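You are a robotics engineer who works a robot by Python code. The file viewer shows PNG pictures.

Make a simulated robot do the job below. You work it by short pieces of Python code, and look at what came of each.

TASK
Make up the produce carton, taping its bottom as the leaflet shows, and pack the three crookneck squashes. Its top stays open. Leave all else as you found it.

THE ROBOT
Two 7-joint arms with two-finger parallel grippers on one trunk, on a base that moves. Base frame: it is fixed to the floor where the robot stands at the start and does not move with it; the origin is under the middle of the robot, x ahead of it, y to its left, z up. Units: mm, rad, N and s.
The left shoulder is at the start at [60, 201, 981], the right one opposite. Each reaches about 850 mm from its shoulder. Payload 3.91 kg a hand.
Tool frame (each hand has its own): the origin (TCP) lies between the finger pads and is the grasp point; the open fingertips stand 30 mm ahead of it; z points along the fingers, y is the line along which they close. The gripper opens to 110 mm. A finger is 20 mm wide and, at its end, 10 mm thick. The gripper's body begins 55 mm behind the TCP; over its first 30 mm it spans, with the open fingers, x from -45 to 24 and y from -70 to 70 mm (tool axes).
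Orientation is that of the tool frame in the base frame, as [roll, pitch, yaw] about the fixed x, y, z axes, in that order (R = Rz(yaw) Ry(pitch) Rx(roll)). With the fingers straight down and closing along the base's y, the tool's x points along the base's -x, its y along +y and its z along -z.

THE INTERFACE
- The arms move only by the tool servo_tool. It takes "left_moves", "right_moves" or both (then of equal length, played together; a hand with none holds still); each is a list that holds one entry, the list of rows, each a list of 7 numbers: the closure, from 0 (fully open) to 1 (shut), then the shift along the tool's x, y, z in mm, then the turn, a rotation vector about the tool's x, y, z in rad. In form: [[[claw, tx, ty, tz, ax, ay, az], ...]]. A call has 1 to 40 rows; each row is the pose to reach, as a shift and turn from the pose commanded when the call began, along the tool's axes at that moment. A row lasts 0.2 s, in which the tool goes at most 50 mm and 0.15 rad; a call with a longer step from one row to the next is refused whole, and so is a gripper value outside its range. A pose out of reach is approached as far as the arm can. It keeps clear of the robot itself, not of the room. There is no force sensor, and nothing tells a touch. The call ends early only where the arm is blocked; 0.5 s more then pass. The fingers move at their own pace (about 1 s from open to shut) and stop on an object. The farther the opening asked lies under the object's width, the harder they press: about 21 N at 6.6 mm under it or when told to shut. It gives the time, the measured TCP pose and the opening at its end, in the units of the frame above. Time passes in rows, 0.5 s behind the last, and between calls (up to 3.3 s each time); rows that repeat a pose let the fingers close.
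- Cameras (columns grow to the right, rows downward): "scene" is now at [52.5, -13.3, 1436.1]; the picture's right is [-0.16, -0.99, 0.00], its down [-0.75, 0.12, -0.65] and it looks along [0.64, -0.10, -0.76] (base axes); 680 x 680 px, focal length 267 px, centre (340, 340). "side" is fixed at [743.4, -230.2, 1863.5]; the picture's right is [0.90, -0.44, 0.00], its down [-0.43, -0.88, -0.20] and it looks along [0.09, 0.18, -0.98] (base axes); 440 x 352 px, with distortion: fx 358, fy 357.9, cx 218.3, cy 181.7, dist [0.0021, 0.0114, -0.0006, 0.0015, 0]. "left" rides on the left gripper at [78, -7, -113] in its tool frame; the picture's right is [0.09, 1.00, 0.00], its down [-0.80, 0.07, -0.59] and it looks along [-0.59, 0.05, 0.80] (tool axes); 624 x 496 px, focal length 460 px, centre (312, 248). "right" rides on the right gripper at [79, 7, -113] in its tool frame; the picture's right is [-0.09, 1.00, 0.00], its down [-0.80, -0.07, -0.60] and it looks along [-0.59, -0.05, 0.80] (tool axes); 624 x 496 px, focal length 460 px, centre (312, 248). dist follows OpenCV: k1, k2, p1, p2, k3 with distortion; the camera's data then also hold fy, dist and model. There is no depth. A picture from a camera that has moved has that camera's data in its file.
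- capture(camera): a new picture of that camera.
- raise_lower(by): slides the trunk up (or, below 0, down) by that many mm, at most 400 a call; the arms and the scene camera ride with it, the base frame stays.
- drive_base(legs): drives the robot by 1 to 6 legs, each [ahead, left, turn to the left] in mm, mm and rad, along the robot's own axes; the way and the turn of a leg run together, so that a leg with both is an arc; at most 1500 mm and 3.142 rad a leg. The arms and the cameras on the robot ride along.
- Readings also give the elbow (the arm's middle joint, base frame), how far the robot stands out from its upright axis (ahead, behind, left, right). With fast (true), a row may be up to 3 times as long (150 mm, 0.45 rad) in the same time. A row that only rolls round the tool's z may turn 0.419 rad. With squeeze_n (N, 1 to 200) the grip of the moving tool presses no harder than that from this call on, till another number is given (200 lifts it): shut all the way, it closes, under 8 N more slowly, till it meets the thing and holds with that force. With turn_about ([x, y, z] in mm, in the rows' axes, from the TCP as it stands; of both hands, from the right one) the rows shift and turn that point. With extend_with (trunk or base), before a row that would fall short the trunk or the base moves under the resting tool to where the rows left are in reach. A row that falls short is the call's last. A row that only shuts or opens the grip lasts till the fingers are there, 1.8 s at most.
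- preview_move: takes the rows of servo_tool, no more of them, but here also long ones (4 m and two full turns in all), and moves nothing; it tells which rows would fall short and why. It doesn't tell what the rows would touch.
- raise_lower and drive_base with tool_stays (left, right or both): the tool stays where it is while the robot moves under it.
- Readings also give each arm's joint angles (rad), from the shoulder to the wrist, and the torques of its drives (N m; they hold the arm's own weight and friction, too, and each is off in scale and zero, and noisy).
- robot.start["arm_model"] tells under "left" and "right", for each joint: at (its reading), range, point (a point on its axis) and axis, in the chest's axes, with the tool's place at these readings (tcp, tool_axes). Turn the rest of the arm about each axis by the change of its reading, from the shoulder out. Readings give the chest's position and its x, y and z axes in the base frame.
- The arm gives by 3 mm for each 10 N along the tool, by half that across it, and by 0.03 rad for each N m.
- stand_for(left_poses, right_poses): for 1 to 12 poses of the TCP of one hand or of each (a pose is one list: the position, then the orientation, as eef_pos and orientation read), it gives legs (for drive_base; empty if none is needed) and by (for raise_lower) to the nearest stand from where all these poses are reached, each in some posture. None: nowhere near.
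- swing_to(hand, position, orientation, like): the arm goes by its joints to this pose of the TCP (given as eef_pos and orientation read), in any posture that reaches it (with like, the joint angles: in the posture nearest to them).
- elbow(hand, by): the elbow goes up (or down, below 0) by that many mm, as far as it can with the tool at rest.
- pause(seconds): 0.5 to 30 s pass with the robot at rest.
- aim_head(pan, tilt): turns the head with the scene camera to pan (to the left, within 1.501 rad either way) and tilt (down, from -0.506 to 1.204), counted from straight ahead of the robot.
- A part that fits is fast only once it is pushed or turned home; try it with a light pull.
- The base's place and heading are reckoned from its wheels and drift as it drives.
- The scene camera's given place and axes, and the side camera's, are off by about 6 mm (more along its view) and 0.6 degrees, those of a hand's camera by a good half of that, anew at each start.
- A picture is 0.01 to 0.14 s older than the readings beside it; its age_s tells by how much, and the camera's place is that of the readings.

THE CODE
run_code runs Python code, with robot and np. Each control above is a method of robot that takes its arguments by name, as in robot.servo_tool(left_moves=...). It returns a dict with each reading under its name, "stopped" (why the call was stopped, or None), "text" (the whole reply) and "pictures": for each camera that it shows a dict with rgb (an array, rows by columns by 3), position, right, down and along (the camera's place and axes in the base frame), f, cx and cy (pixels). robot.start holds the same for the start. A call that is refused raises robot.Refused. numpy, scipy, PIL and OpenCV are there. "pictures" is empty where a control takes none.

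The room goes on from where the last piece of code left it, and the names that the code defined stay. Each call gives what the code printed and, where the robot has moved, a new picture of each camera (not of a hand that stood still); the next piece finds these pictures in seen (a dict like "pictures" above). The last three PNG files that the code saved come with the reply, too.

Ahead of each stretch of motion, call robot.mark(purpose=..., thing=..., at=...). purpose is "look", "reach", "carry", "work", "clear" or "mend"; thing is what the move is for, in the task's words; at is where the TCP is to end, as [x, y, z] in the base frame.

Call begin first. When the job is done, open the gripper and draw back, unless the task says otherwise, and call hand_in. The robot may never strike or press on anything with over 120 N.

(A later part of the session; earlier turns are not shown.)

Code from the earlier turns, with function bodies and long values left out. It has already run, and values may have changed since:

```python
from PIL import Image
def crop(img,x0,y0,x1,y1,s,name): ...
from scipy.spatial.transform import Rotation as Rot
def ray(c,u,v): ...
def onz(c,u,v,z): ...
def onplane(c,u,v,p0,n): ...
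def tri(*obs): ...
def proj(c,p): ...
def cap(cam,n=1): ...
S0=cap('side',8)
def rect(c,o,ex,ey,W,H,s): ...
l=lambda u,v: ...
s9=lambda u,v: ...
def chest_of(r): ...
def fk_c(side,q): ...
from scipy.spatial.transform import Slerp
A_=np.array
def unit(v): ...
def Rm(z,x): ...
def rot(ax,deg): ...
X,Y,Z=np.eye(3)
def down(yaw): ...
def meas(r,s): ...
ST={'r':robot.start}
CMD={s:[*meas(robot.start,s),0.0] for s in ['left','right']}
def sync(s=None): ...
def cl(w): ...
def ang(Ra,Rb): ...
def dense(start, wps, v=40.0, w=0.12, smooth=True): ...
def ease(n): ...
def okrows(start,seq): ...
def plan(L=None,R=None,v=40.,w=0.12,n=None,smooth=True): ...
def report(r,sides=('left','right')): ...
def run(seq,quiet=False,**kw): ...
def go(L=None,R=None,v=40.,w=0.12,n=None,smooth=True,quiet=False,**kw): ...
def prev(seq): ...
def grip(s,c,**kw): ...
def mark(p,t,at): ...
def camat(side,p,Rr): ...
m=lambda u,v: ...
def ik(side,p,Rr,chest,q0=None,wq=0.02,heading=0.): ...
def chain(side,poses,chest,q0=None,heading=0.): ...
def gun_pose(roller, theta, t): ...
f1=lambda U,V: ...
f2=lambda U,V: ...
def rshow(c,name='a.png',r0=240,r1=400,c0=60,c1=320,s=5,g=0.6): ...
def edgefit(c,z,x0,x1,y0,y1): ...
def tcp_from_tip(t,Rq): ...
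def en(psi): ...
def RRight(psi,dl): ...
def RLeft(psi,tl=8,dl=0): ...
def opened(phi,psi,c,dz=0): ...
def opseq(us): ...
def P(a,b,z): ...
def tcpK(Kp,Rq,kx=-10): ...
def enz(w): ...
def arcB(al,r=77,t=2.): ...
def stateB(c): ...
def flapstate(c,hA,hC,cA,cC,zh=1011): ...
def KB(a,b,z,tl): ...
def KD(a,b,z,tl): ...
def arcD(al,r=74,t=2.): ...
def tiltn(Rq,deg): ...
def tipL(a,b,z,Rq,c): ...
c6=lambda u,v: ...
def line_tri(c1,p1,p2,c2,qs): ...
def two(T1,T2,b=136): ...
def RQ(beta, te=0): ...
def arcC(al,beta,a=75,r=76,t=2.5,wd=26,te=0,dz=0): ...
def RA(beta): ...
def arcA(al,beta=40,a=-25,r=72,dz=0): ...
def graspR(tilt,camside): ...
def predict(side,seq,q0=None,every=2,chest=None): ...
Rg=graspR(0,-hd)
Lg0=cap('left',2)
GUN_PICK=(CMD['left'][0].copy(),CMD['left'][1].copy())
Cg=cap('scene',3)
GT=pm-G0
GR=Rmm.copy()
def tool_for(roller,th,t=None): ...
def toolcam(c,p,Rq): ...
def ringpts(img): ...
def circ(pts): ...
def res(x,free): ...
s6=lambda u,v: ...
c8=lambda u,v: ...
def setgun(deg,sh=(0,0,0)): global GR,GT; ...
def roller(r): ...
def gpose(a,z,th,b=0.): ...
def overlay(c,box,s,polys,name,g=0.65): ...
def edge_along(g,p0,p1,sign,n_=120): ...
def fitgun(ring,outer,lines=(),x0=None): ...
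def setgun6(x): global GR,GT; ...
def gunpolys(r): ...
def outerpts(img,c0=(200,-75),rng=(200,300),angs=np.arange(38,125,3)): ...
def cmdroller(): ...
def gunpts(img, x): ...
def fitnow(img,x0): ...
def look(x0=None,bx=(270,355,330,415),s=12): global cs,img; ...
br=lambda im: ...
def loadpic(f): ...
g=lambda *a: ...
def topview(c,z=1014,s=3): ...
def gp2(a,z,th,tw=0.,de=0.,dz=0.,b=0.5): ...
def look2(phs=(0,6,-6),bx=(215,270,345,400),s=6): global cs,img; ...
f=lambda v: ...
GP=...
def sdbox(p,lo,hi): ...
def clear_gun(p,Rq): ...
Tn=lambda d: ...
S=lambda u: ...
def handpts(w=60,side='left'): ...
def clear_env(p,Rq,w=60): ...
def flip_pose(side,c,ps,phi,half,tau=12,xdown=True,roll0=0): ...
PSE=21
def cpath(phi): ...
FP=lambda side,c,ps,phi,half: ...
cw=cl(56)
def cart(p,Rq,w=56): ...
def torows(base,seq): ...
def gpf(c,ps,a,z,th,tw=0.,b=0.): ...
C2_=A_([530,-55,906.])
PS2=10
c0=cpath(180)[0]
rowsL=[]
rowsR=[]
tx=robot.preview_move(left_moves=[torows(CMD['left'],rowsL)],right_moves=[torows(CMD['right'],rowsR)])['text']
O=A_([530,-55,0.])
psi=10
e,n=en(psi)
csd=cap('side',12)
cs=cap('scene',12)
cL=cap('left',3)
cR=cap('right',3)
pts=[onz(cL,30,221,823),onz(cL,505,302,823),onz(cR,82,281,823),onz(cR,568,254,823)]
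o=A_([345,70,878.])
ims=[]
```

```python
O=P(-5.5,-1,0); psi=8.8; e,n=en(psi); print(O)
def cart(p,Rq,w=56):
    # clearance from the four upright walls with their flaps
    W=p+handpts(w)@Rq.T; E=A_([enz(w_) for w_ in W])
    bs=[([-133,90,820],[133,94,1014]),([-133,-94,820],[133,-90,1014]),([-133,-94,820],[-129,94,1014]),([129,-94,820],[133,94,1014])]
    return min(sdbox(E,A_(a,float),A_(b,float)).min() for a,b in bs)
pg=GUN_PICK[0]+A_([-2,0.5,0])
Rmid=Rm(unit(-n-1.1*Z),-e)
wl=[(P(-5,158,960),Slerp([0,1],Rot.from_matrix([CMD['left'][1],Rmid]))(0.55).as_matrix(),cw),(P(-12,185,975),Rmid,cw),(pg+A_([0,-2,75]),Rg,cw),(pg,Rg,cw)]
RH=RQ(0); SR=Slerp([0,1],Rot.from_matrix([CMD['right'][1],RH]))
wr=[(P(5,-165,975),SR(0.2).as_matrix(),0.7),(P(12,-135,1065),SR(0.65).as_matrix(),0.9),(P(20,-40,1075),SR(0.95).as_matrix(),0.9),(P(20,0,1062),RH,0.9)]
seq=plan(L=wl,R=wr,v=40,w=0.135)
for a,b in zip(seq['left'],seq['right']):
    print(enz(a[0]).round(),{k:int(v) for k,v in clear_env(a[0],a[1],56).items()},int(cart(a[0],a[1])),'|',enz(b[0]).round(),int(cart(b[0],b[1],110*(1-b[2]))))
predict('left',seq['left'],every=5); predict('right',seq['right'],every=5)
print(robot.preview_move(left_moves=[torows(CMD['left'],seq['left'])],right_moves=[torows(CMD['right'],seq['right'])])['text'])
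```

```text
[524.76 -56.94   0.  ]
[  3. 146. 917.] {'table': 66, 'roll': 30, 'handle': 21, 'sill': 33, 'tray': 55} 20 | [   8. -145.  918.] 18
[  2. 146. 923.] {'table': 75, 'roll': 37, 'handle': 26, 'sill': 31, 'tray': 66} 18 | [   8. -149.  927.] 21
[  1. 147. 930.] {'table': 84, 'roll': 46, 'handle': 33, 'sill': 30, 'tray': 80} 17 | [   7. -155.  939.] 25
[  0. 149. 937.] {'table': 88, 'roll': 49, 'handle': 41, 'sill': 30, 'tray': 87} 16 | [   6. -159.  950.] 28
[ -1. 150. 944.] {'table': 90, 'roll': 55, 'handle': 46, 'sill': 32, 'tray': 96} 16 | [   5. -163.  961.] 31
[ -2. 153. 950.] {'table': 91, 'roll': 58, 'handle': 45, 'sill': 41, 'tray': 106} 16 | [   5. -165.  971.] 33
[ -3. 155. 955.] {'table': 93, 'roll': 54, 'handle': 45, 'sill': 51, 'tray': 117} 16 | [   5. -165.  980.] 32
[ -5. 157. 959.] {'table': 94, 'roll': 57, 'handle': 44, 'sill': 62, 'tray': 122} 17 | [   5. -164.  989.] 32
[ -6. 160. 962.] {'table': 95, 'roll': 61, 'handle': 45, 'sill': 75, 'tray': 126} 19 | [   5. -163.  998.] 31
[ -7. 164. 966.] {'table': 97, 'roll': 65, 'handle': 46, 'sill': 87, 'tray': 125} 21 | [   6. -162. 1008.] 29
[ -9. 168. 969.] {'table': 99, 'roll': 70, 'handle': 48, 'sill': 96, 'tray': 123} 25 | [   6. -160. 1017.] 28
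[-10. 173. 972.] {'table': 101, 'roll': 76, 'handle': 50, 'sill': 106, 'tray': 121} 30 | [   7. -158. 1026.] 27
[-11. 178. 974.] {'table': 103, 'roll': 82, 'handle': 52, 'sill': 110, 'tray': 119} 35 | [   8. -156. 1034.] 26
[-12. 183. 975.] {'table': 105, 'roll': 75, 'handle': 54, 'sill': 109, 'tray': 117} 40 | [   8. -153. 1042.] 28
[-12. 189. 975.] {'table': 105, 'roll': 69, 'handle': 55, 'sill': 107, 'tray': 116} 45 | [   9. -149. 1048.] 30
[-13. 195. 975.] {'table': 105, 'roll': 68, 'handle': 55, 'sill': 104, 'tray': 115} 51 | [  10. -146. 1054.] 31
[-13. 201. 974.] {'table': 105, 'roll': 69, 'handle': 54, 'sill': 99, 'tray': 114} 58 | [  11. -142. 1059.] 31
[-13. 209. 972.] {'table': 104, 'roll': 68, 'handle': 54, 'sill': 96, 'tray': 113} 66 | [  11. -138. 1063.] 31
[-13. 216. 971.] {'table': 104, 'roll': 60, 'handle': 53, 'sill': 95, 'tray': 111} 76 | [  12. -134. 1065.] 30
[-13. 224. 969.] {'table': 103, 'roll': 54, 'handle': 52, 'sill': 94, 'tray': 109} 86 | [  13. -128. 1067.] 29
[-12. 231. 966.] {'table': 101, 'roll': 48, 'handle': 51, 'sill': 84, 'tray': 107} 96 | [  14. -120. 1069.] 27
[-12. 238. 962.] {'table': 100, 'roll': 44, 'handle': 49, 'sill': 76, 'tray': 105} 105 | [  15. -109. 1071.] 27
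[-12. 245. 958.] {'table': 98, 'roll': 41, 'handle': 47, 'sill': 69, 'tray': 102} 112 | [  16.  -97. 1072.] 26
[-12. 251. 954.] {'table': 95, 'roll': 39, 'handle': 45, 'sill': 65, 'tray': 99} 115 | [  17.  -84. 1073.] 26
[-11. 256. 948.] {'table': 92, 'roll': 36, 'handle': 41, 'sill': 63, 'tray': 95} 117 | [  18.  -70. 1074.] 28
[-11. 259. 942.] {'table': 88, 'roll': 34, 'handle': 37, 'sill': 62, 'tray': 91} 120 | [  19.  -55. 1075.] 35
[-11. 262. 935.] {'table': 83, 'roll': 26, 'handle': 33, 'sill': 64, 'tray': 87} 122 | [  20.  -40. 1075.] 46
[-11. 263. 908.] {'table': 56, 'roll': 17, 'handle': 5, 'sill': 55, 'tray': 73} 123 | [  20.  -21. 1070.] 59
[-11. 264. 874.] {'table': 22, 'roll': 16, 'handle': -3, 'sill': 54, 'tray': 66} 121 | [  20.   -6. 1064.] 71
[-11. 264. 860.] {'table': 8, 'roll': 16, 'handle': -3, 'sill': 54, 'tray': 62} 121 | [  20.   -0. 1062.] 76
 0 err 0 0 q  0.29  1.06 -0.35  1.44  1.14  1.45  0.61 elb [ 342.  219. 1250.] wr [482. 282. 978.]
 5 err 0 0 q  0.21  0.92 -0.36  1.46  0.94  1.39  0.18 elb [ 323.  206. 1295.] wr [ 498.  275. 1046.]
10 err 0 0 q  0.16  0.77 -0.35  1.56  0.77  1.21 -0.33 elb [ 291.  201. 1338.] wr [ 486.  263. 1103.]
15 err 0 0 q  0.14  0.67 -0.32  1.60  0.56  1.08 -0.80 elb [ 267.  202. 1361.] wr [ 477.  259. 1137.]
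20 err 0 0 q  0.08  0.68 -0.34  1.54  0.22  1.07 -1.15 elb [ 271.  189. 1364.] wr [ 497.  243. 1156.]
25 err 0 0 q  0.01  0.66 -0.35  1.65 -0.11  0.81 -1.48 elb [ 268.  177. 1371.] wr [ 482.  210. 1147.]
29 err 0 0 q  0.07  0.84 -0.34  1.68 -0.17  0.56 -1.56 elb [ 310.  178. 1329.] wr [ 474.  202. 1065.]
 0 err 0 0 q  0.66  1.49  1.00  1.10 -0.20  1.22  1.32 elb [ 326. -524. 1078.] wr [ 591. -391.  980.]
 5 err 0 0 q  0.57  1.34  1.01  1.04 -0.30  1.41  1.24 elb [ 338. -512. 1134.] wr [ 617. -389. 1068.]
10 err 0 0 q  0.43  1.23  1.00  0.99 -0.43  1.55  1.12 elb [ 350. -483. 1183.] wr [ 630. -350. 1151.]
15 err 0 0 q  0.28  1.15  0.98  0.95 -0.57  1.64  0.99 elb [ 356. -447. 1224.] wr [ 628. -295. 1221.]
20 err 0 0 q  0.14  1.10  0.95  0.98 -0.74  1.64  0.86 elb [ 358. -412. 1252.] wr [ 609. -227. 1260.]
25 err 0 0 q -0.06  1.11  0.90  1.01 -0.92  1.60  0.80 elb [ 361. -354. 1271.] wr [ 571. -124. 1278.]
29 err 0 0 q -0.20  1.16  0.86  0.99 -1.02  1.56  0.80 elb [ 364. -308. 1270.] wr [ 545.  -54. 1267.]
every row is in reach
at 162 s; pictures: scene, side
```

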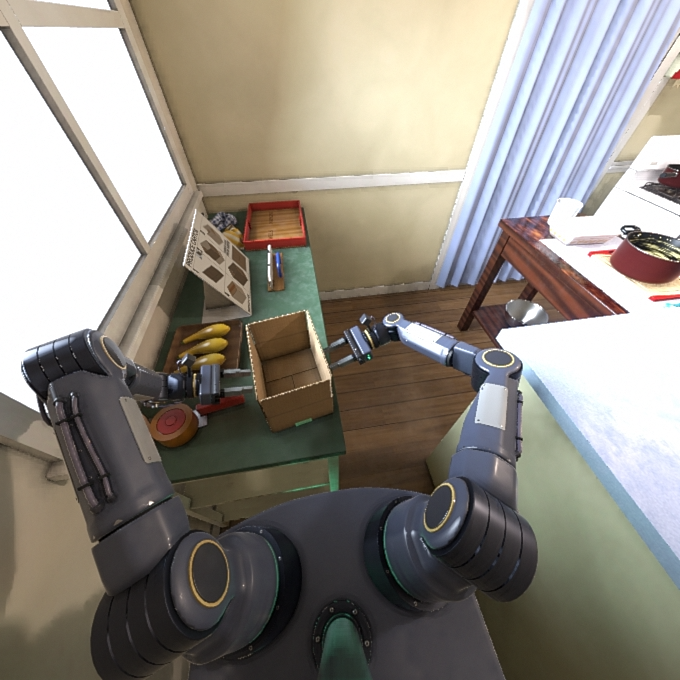

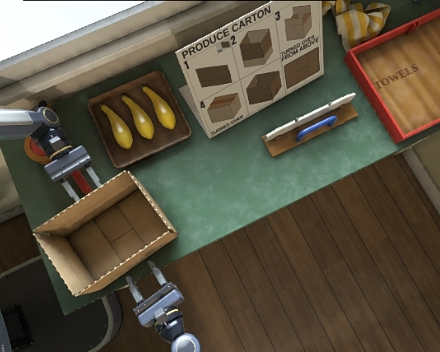

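```python
wl2=wl[:2]+[(pg+A_([0,-1,62]),Rg,cw)]
seq=plan(L=wl2,R=wr,v=40,w=0.135)
for dz in (45,22,6,0):
    seq['left'].append((pg+Z*dz,Rg,cw)); seq['right'].append(seq['right'][-1])
mark('reach','tape gun',pg)
r=run(seq); print([l for l in r['text'].split('\n') if 'reach' in l])
Image.fromarray(np.hstack([br(cap('left')['rgb']),br(Lg0['rgb'])])).save('a.png')
cR=cap('right',2); Image.fromarray(topview(cR,1013)).save('b.png')
```

```text
left pos [474.6 201.7 859.6] err [ 0.66 -0.54  0.1 ] angerr 0.1 w 55.8 q [0.06, 0.83, -0.35, 1.69, -0.14, 0.56, -1.58] tq [-5.21, -16.0, 0.0, -3.81, 0.08, -0.15, 0.06] elb [308.1, 175.8, 1330.8]
right pos [ 543.5  -53.7 1062.6] err [-1.02  0.18  0.6 ] angerr 0.1 w 10.9 q [-0.19, 1.16, 0.88, 1.01, -1.03, 1.57, 0.81] tq [-5.62, -17.56, 5.39, -2.99, 0.06, -0.05, -0.06] elb [364.8, -313.5, 1269.5]
t 169.9 chest [1.8, -116.9, 1121.3] stopped None
[]
at 170 s; pictures: scene, right, left, side, a.png, b.png
```

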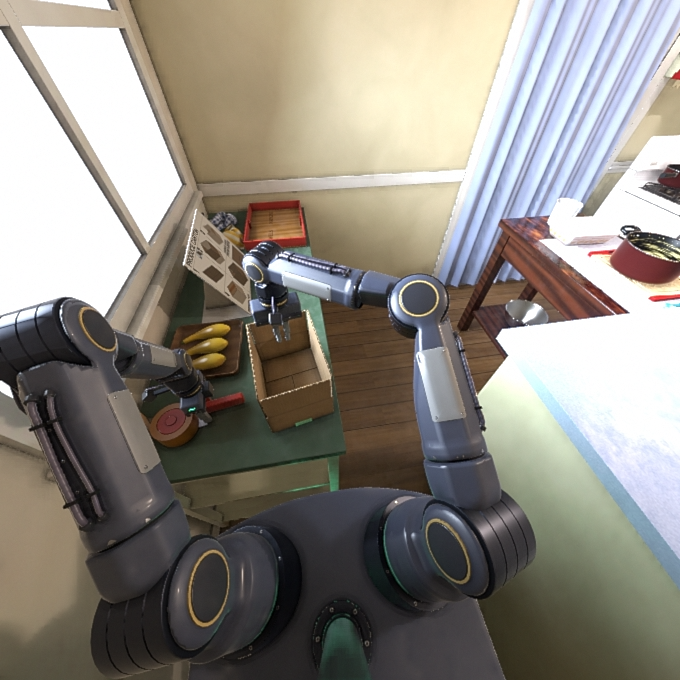

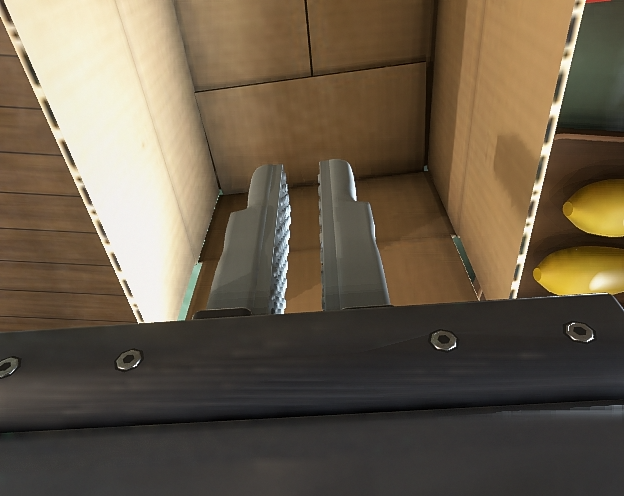

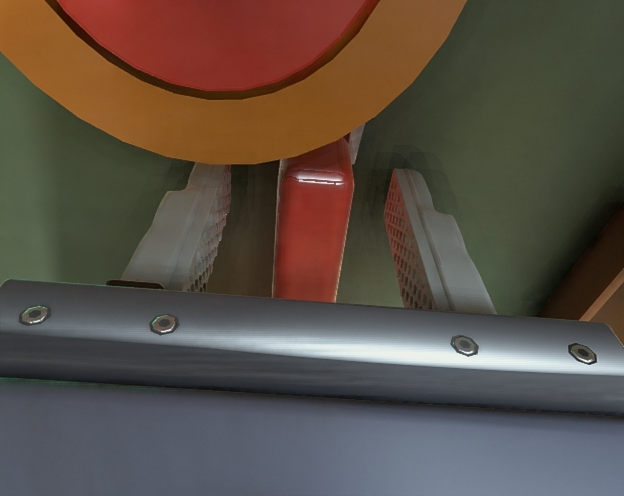

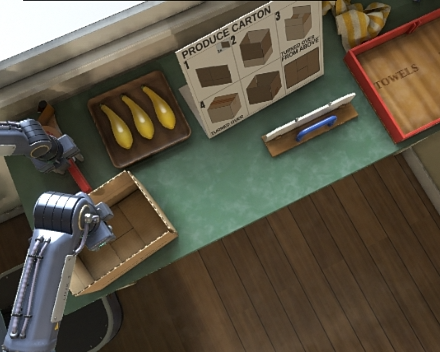

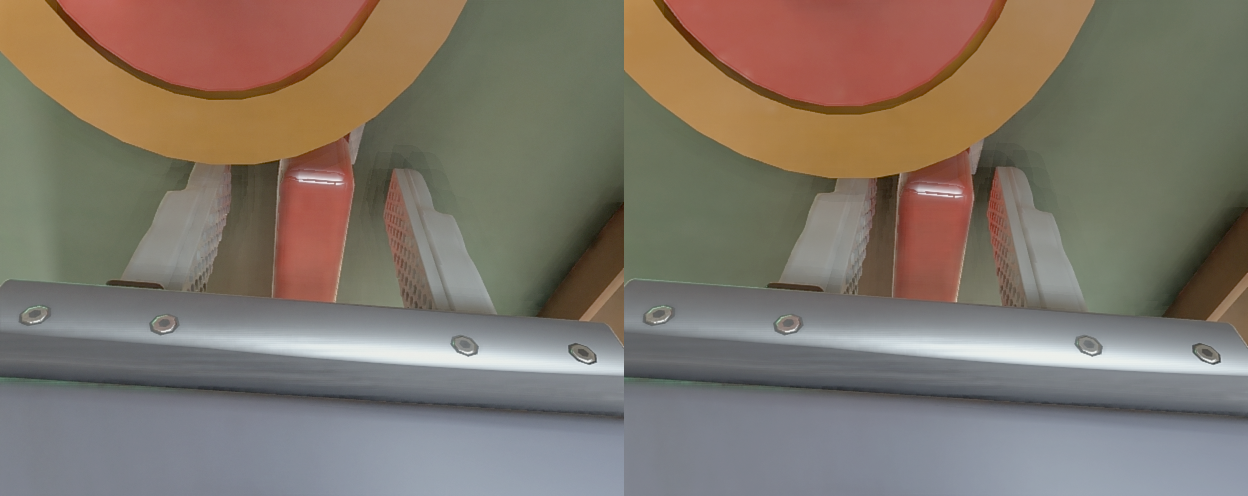

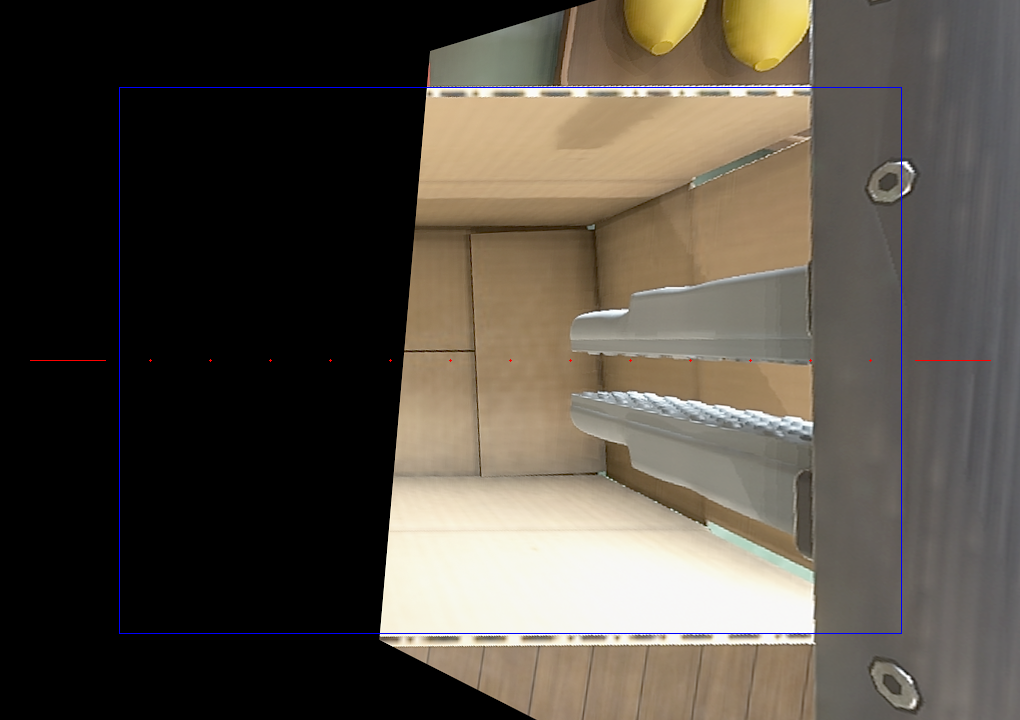

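```python
mark('reach','tape gun',pg)
r=grip('left',1.0)
img=cap('left',3)['rgb']; x=fitnow(img,[0,0,0,3,0,0])[0]; print(x)
X0=A_([0,0.8,0,x[3],0,-0.5]); setgun6(X0); PG2=[CMD['left'][0].copy(),CMD['left'][1].copy()]
def clear_gun(p,Rq,dz=0):
    Rgun=Rq@GR.T; ro=p-Rgun@GT; W=ro+GP@Rgun.T
    E=A_([enz(w) for w in W])
    return dict(carton=sdbox(E,A_([-134,-95,820]),A_([134,93,1015])).min(),sill=sdbox(W,A_([0,360,968]),A_([2000,500,998])).min(),table=W[:,2].min()-821.5,xmin=W[:,0].min())
Tn=lambda d:rot(X,-d)@Rg
pE,RE,_=gpose(-168,1049,104,0)
sl=Slerp([0,1],Rot.from_matrix([Tn(30),RE])); S=lambda u:sl(u).as_matrix()
wpG=[(pg+A_([-2,-3,14]),Rg,1.0),(pg+A_([-30,-28,55]),Tn(8),1.0),(A_([405,142,1010]),Tn(30),1.0),(A_([365,50,1170]),S(0.55),1.0),(pE,RE,1.0)]
seq=plan(L=wpG,v=42,w=0.125); print(len(seq['left']))
for s_ in seq['left']: print(s_[0].round(),{k:int(v) for k,v in clear_gun(s_[0],s_[1]).items()},int(cart(s_[0],s_[1],22)))
predict('left',seq['left'],every=3); print(robot.preview_move(left_moves=[torows(CMD['left'],seq['left'])])['text'])
```

```text
left pos [474.9 201.4 859.7] err [ 0.96 -0.84  0.2 ] angerr 0.2 w 21.9 q [0.06, 0.83, -0.35, 1.68, -0.14, 0.56, -1.58] tq [-5.25, -16.12, 0.2, -3.2, 0.17, -0.07, 0.01] elb [309.4, 177.7, 1330.9]
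t 171.0 chest [1.9, -116.8, 1121.3] stopped None
[ 0.1  -1.25  0.15  2.49  0.   -0.07]
16
[472. 200. 871.] {'carton': 64, 'sill': 75, 'table': 14, 'xmin': 379} 119
[461. 188. 893.] {'carton': 54, 'sill': 65, 'table': 27, 'xmin': 368} 116
[440. 171. 922.] {'carton': 38, 'sill': 56, 'table': 34, 'xmin': 347} 108
[426. 161. 951.] {'carton': 30, 'sill': 51, 'table': 41, 'xmin': 333} 108
[415. 152. 981.] {'carton': 24, 'sill': 49, 'table': 49, 'xmin': 322} 108
[ 405.  141. 1011.] {'carton': 27, 'sill': 52, 'table': 60, 'xmin': 312} 96
[ 396.  127. 1045.] {'carton': 67, 'sill': 65, 'table': 76, 'xmin': 303} 82
[ 388.  111. 1080.] {'carton': 82, 'sill': 89, 'table': 97, 'xmin': 297} 81
[ 381.   92. 1116.] {'carton': 89, 'sill': 122, 'table': 119, 'xmin': 291} 94
[ 373.   71. 1147.] {'carton': 88, 'sill': 160, 'table': 140, 'xmin': 285} 113
[ 364.   48. 1171.] {'carton': 70, 'sill': 202, 'table': 157, 'xmin': 278} 135
[ 354.   22. 1191.] {'carton': 37, 'sill': 249, 'table': 171, 'xmin': 270} 158
[ 342.  -10. 1209.] {'carton': -3, 'sill': 301, 'table': 187, 'xmin': 261} 151
[ 329.  -44. 1223.] {'carton': 14, 'sill': 358, 'table': 202, 'xmin': 251} 133
[ 319.  -70. 1231.] {'carton': 29, 'sill': 400, 'table': 211, 'xmin': 243} 127
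[ 315.  -82. 1233.] {'carton': 36, 'sill': 418, 'table': 215, 'xmin': 240} 127
 0 err 0 0 q  0.04  0.81 -0.36  1.70 -0.15  0.58 -1.56 elb [ 305.  173. 1338.] wr [ 472.  200. 1076.]
 3 err 0 0 q  0.17  0.52 -0.18  1.85  0.05  0.76 -1.77 elb [ 226.  212. 1387.] wr [ 426.  219. 1148.]
 6 err 0 0 q  0.32  0.30 -0.06  1.90  0.35  1.05 -1.98 elb [ 156.  225. 1414.] wr [ 390.  250. 1208.]
 9 err 0 0 q  0.34  0.11  0.00  1.97  0.68  1.26 -2.07 elb [  96.  212. 1433.] wr [ 353.  242. 1258.]
12 err 0 0 q  0.28  0.01  0.08  2.17  1.07  1.28 -2.22 elb [  63.  201. 1439.] wr [ 313.  188. 1253.]
15 err 0 0 q  0.17  0.02  0.19  2.35  1.45  1.21 -2.45 elb [  67.  202. 1439.] wr [ 285.  121. 1230.]
every row is in reach
at 171 s; pictures: scene, left, side
```

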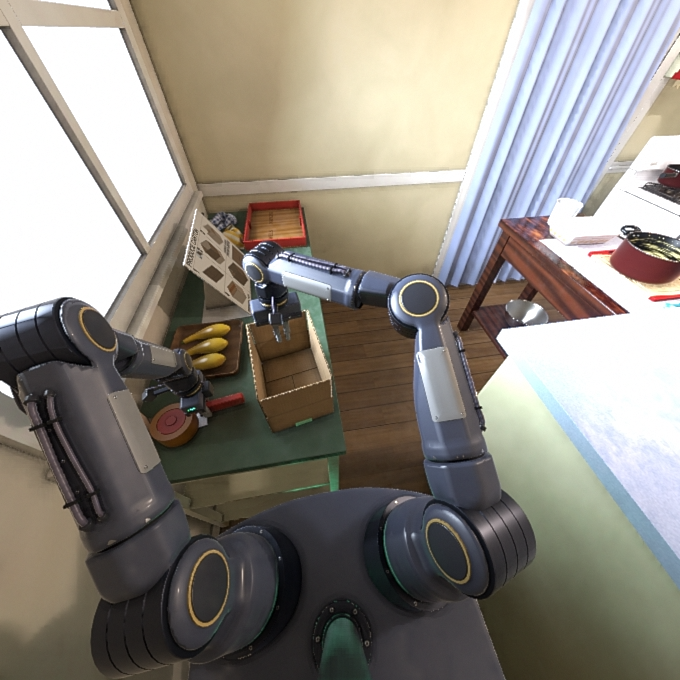

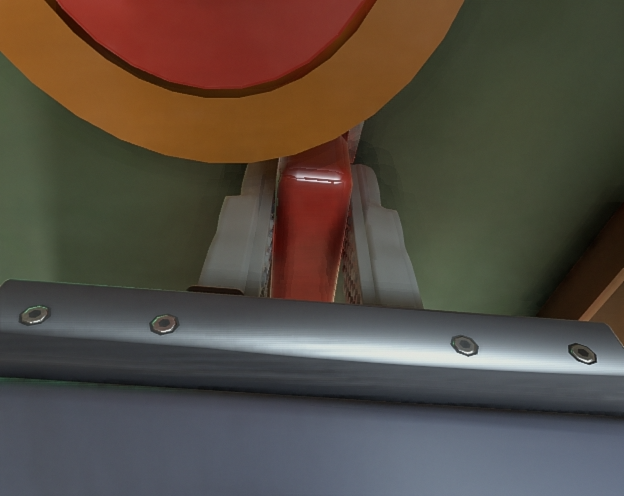

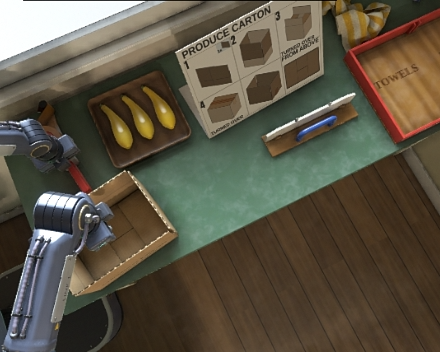

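```python
wpG=[(pg+A_([-2,-3,14]),Rg,1.0),(pg+A_([-30,-26,55]),Tn(8),1.0),(A_([398,144,1012]),Tn(30),1.0),(A_([328,55,1190]),S(0.55),1.0),(pE,RE,1.0)]
seq=plan(L=wpG,v=40,w=0.125)
cg=[clear_gun(s_[0],s_[1]) for s_ in seq['left']]; print([int(c['carton']) for c in cg],[int(c['sill']) for c in cg],int(min(c['xmin'] for c in cg)))
tx=robot.preview_move(left_moves=[torows(CMD['left'],seq['left'])])['text']; print(tx)
if min(c['carton'] for c in cg)>18 and tx.startswith('every'):
    mark('mend','tape gun (for the short tab)',pE)
    r=run(seq); print([l for l in r['text'].split('\n') if 'reach' in l])
    img=cap('left',3)['rgb']; x=fitnow(img,X0)[0]; print(x); setgun6(x); print(roller(r)); setgun6(X0); report(r,['right'])
```

```text
[64, 55, 40, 31, 25, 36, 79, 94, 108, 110, 101, 57, 17, 27, 33, 36] [75, 65, 56, 50, 47, 50, 61, 86, 116, 151, 191, 238, 293, 354, 399, 418] 238
every row is in reach
at 171 s; pictures: scene, side
```

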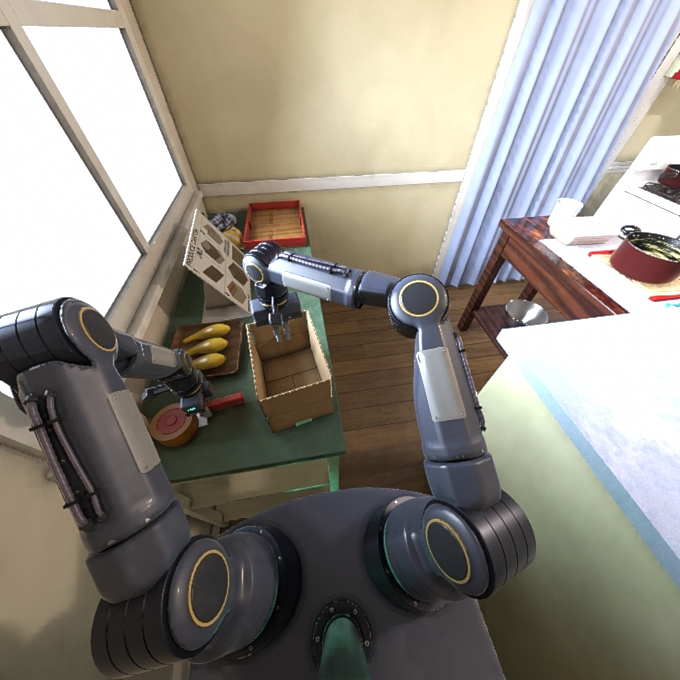

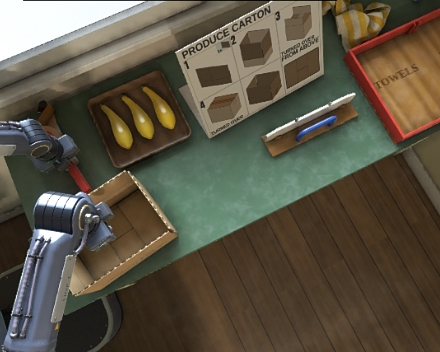

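```python
wpG[3]=(A_([312,55,1200]),S(0.55),1.0)
seq=plan(L=wpG,v=40,w=0.125)
cg=[clear_gun(s_[0],s_[1]) for s_ in seq['left']]; print([int(c['carton']) for c in cg],int(min(c['xmin'] for c in cg)))
if min(c['carton'] for c in cg)>20:
    mark('mend','tape gun (for the short tab)',pE)
    r=run(seq); print([l for l in r['text'].split('\n') if 'reach' in l])
    img=cap('left',3)['rgb']; x=fitnow(img,X0)[0]; print(x); setgun6(x); print(roller(r)); setgun6(X0); report(r,['right'])
```

```text
[65, 55, 41, 32, 26, 29, 66, 96, 107, 121, 120, 100, 57, 25, 30, 34, 36] 226
left pos [ 314.2  -80.5 1233.5] err [-0.91  1.47  0.24] angerr 0.4 w 21.9 q [0.16, 0.01, 0.17, 2.35, 1.45, 1.21, -2.44] tq [-1.75, -6.26, 1.38, -5.91, 1.34, 1.29, 0.13] elb [63.3, 203.1, 1439.9]
t 175.0 chest [1.3, -116.6, 1121.1] stopped None
[]
[-2.02  1.32  0.66  3.65  0.    0.3 ]
(array([-167.07,    4.59, 1048.48]), np.float64(104.49286315640204), np.float64(-1.1915937970750883))
right pos [ 543.3  -53.8 1062.6] err [-1.22  0.08  0.6 ] angerr 0.1 w 10.9 q [-0.19, 1.16, 0.88, 1.0, -1.03, 1.57, 0.81] tq [-5.93, -17.05, 5.33, -3.6, -0.01, 0.06, -0.1] elb [361.9, -311.7, 1268.4]
t 175.0 chest [1.3, -116.6, 1121.1] stopped None
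at 175 s; pictures: scene, left, side
```

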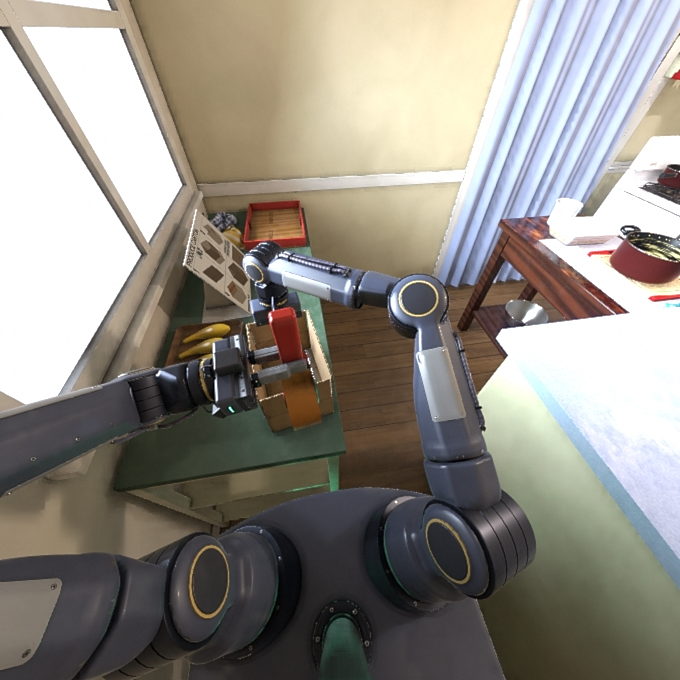

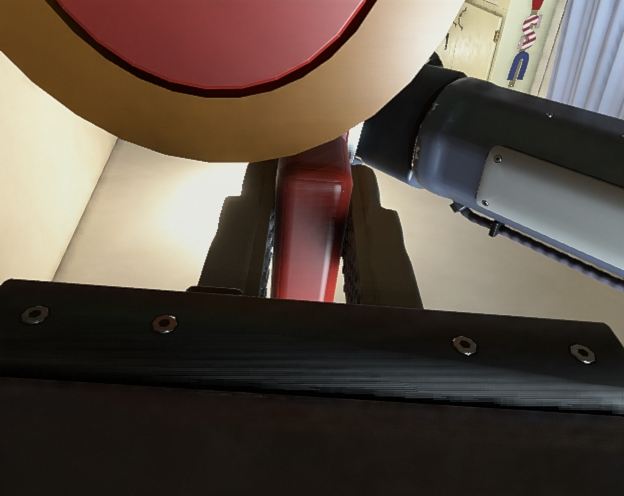

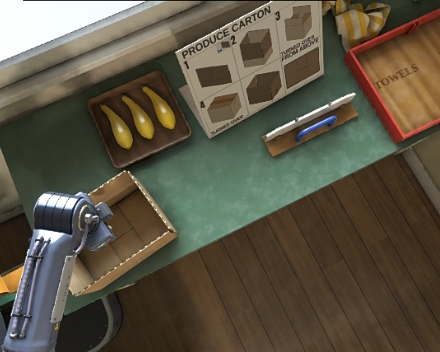

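```python
mark('reach','carton (hold it down inside)',P(20,0,862))
r=robot.elbow(hand='right',by=45); print(r['right_elbow'],r['stopped'])
z0={s:r[s+'_eef_pos'][2] for s in ('left','right')}
r=robot.raise_lower(by=-200); ST['r']=r; print(r['stopped'],r['chest position'])
for s in ('left','right'): CMD[s][0]=CMD[s][0]-Z*200
report(r)
cs=cap('scene',8); Image.fromarray(br(cs['rgb'][150:520,150:520])).resize((1110,1110),Image.LANCZOS).save('a.png')
```

```text
[336.6, -290.8, 1309.7] None
None [0.4, -115.5, 922.4]
left pos [ 315.7  -80.8 1033.7] err [0.59 1.17 0.44] angerr 0.3 w 21.9 q [0.2, 0.02, 0.21, 2.35, 1.46, 1.21, -2.45] tq [-2.15, -6.51, 1.11, -5.35, 1.38, 1.28, 0.09] elb [65.0, 202.4, 1240.7]
right pos [543.5 -53.1 864.4] err [-1.02  0.78  2.4 ] angerr 0.1 w 10.9 q [-0.33, 1.06, 0.51, 1.0, -0.72, 1.44, 0.7] tq [-5.43, -16.61, 4.1, -4.58, -0.02, -0.03, -0.06] elb [339.2, -286.1, 1111.4]
t 179.2 chest [0.4, -115.5, 922.4] stopped None
at 179 s; pictures: scene, right, left, side, a.png
```

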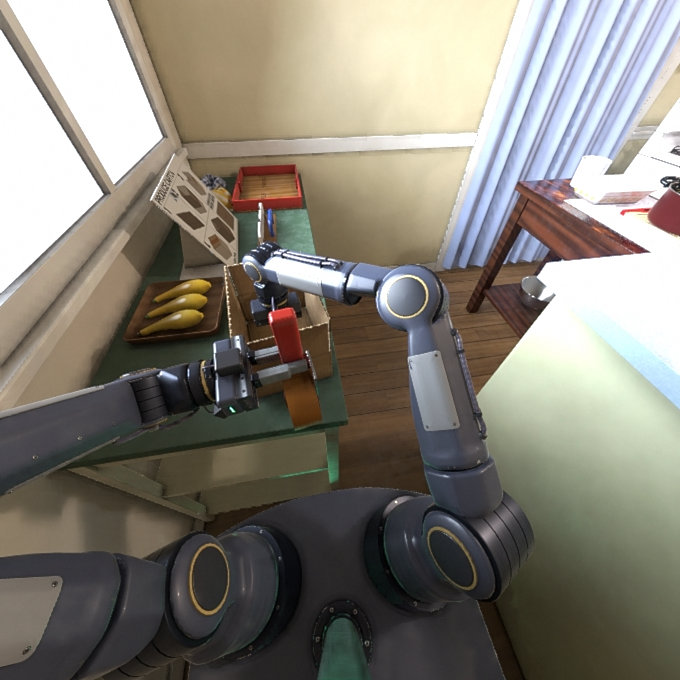

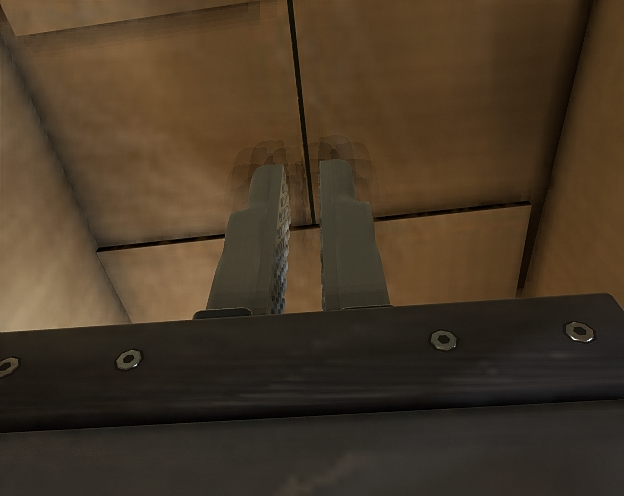

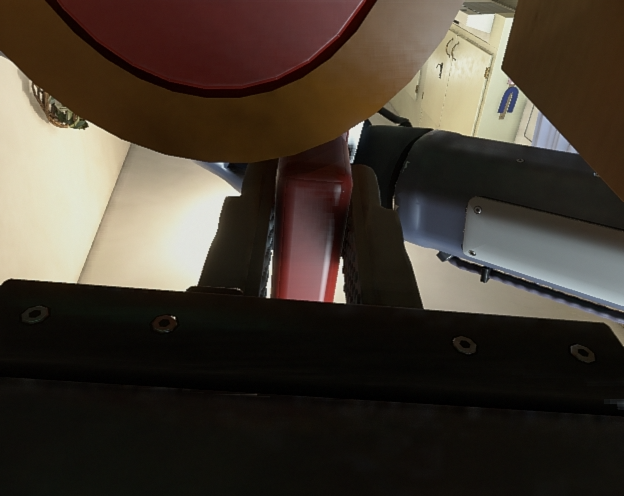

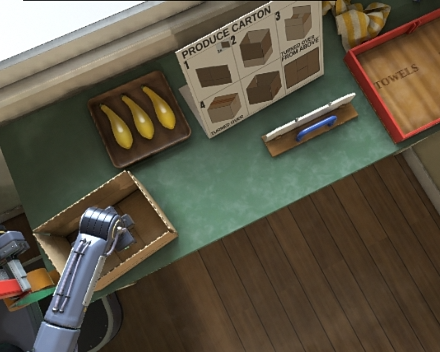

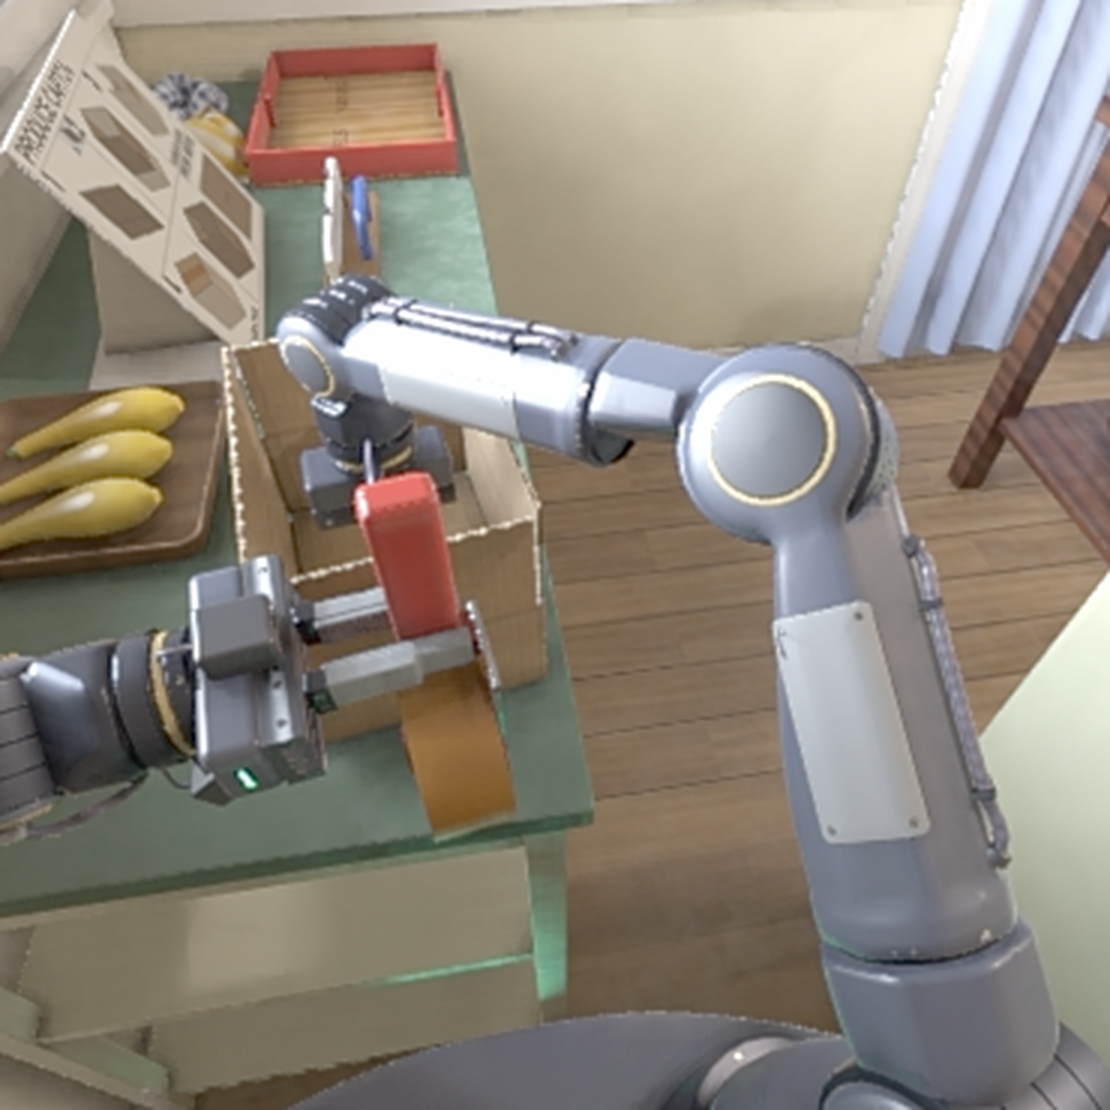

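```python
CMD['right'][0]=CMD['right'][0]+Z*1.8
X0=A_([0,1.0,0,4.0,0,0]); setgun6(X0)
edge=[((0,255,0),[P(-132,-92,822),P(-132,92,822)]),((0,255,0),[P(-132,-92,921),P(-132,92,921)]),((255,0,0),[P(-132,0,822),P(-132,0,882)])]
mark('work','carton (hold it down inside)',P(20,0,848))
r=go(R=[(P(20,0,848),RH,0.9)],L=[gp2(-152,844,104,0,b=-2)],v=8)
wp=[gp2(-144.5,844,104,-2,0,0,b=-2),gp2(-144.5,844,104,-14,2.5,1.5,b=-2)]
mark('mend','tape tab on the second end wall',wp[-1][0])
r=go(L=wp,v=8,w=0.06,smooth=False); report(r,['right'])
x=look2((-8,-12),bx=(220,320,350,450))
```

```text
left pos [ 331.8  -80.8 1030.7] err [0.76 0.18 0.98] angerr 0.4 w 21.9 q [0.2, 0.08, 0.21, 2.31, 1.45, 1.21, -2.46] tq [-2.77, -7.44, 1.77, -6.03, 1.47, 1.25, 0.12] elb [83.5, 204.5, 1235.7]
right pos [542.5 -52.4 854. ] err [-2.02  1.48  6.  ] angerr 0.2 w 10.9 q [-0.32, 1.07, 0.5, 1.02, -0.73, 1.41, 0.7] tq [-3.99, -9.49, 1.67, -1.87, 0.11, -0.11, -0.06] elb [338.6, -286.7, 1109.9]
t 180.7 chest [-0.5, -116.8, 922.9] stopped None
left pos [ 340.   -80.3 1030.5] err [-0.92 -0.85 -0.72] angerr 2.0 w 27.3 q [0.2, 0.11, 0.21, 2.28, 1.44, 1.21, -2.67] tq [-1.7, -8.57, 0.86, -7.77, 1.78, 0.45, -0.8] elb [95.0, 204.9, 1236.3]
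t 182.6 chest [-0.7, -116.8, 922.8] stopped None
right pos [543.  -52.2 853.9] err [-1.52  1.68  5.9 ] angerr 0.1 w 10.9 q [-0.32, 1.07, 0.5, 1.02, -0.73, 1.41, 0.7] tq [-3.97, -9.96, 1.73, -1.37, 0.13, 0.02, -0.06] elb [339.7, -287.4, 1106.3]
t 182.6 chest [-0.7, -116.8, 922.8] stopped None
fit [ -0.15   0.77 -14.42   6.92   0.     2.93] sd 0.06 36 36 roller (array([-149.16,   -7.21,  840.58]), np.float64(101.58358687322126), np.float64(0.4565355936049154))
at 183 s; pictures: scene, right, left, side, a.png
```

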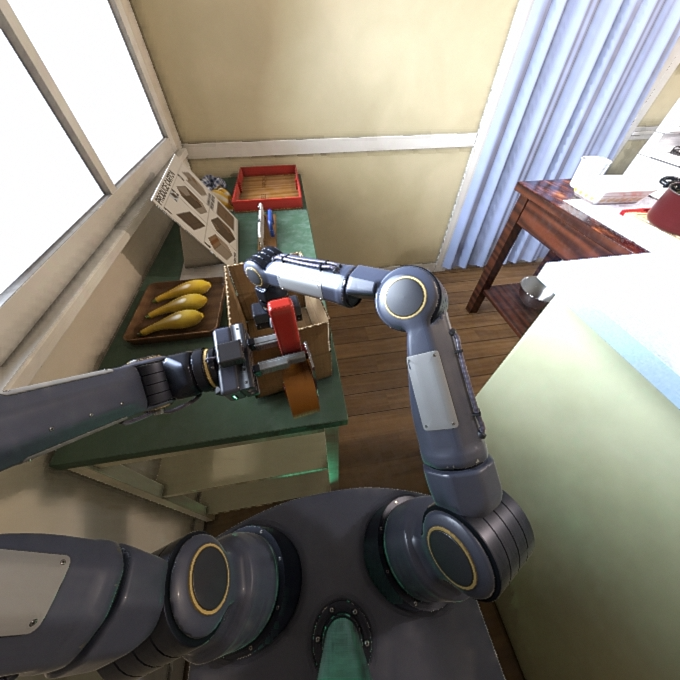

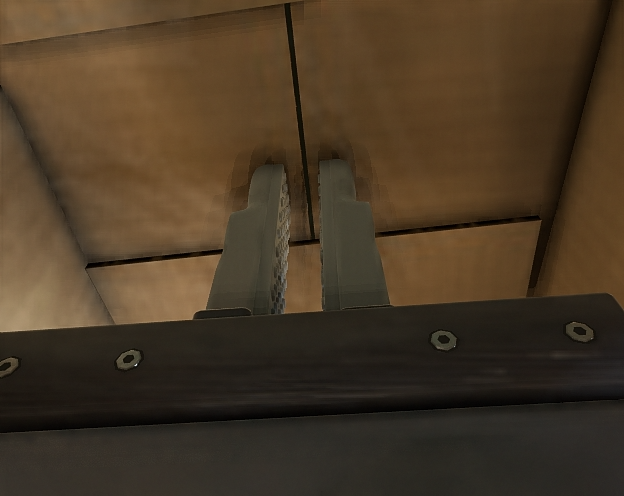

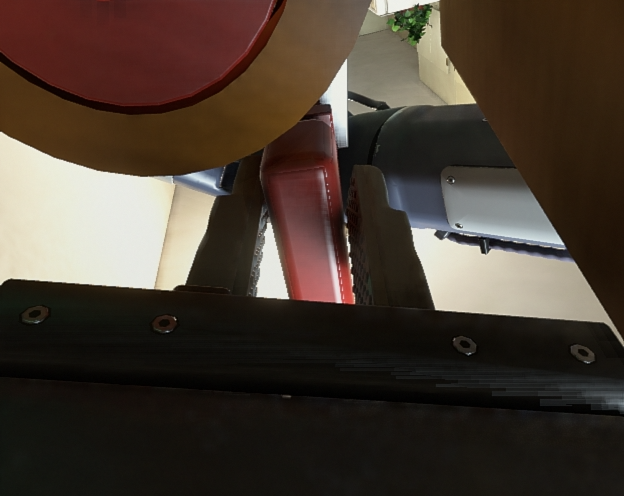

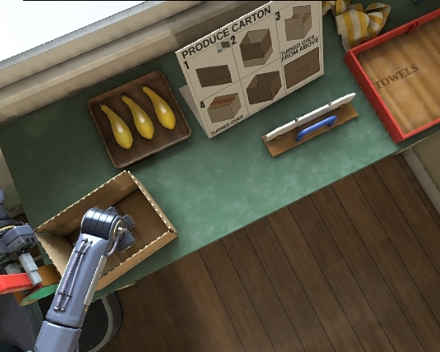

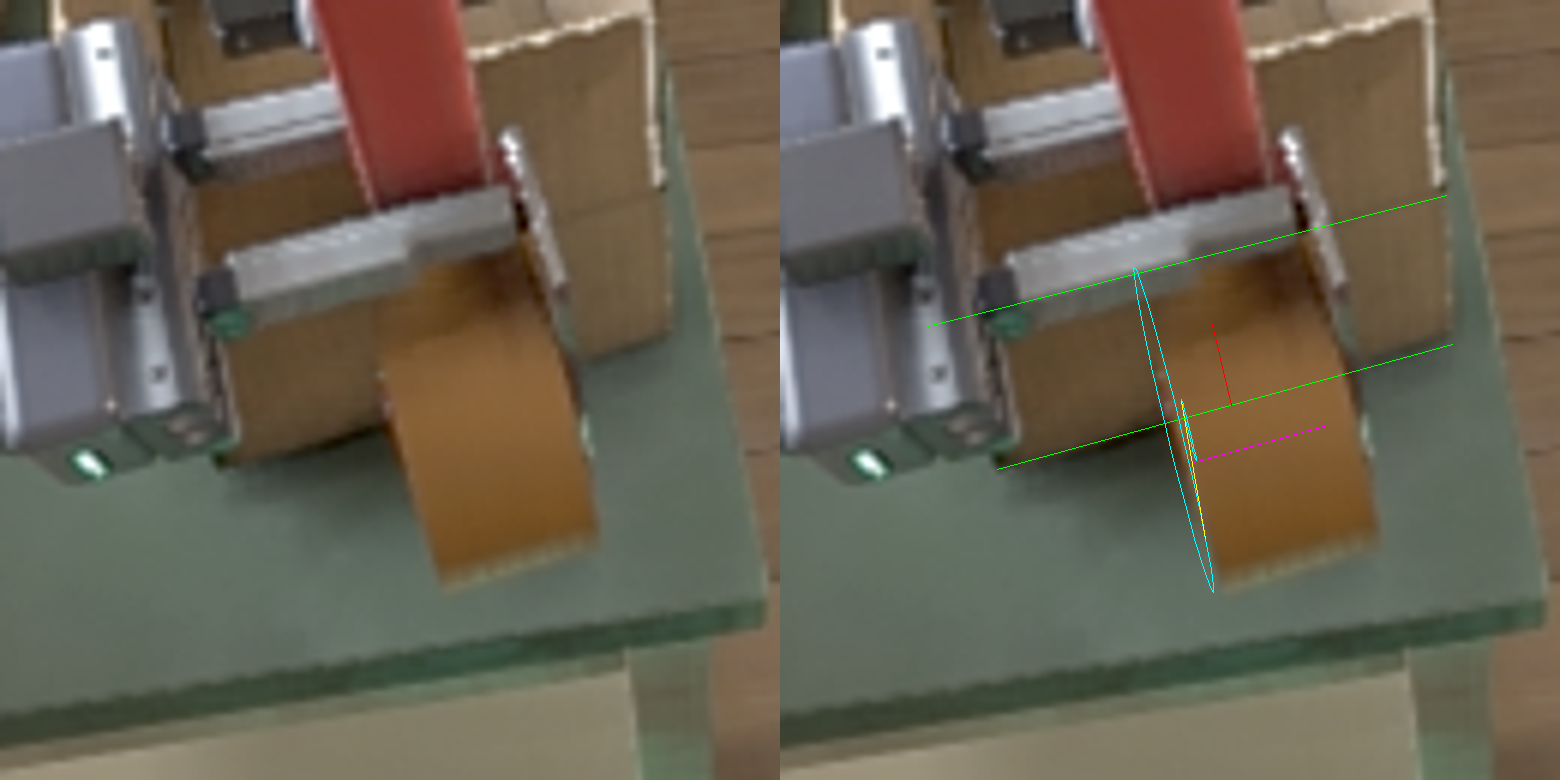

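```python
p0,R0,_=CMD['left']
rows=[(p0+Z*dz+n*dn,R0,1.0) for dz,dn in ((2,2),(6,5),(11,7),(17,7),(23,7),(29,7),(35,7),(40,7),(42,7))]
mark('mend','tape tab on the second end wall',rows[-1][0])
r=run({'left':rows}); x=look2((-12,))
X0=A_([0,1.0,0,8.0,0,2.0]); setgun6(X0)
wp=[gp2(-150,884,108,-2,b=2),gp2(-172,895,110,0,b=12),gp2(-190,925,104,0,b=75)]
seq=plan(L=wp,v=25,w=0.1)
print([int(clear_gun(s_[0],s_[1])['carton']) for s_ in seq['left']],[int(cart(s_[0],s_[1],22)) for s_ in seq['left']]); predict('left',seq['left'],every=3)
```

```text
left pos [ 338.9  -72.9 1072. ] err [-0.95 -0.37 -1.22] angerr 1.8 w 27.3 q [0.19, -0.0, 0.22, 2.21, 1.41, 1.24, -2.5] tq [-1.85, -8.5, 1.11, -8.43, 1.82, 0.34, -0.66] elb [56.6, 198.9, 1240.7]
t 184.7 chest [-0.7, -116.8, 922.8] stopped None
fit [ -0.38   0.81 -14.42   6.93   0.     2.72] sd 0.08 35 34 roller (array([-148.35,    0.58,  882.22]), np.float64(101.8191015750928), np.float64(0.4231601496960754))
[-40, -19, 9, 27, 35, 41, 43, 44] [10, 20, 44, 61, 68, 78, 90, 97]
 0 err 0 0 q  0.19 -0.00  0.22  2.22  1.41  1.23 -2.50 elb [  57.  201. 1241.] wr [ 307.  129. 1068.]
 3 err 0 0 q  0.19 -0.18  0.20  2.33  1.41  1.28 -2.33 elb [  -2.  188. 1239.] wr [ 258.  132. 1076.]
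 6 err 0 0 q  0.26 -0.28  0.08  2.24  1.28  1.48 -2.09 elb [ -33.  173. 1236.] wr [ 251.  185. 1106.]
 7 err 0 0 q  0.27 -0.29  0.06  2.22  1.26  1.51 -2.06 elb [ -34.  172. 1236.] wr [ 251.  194. 1110.]
at 185 s; pictures: scene, left, side, a.png
```

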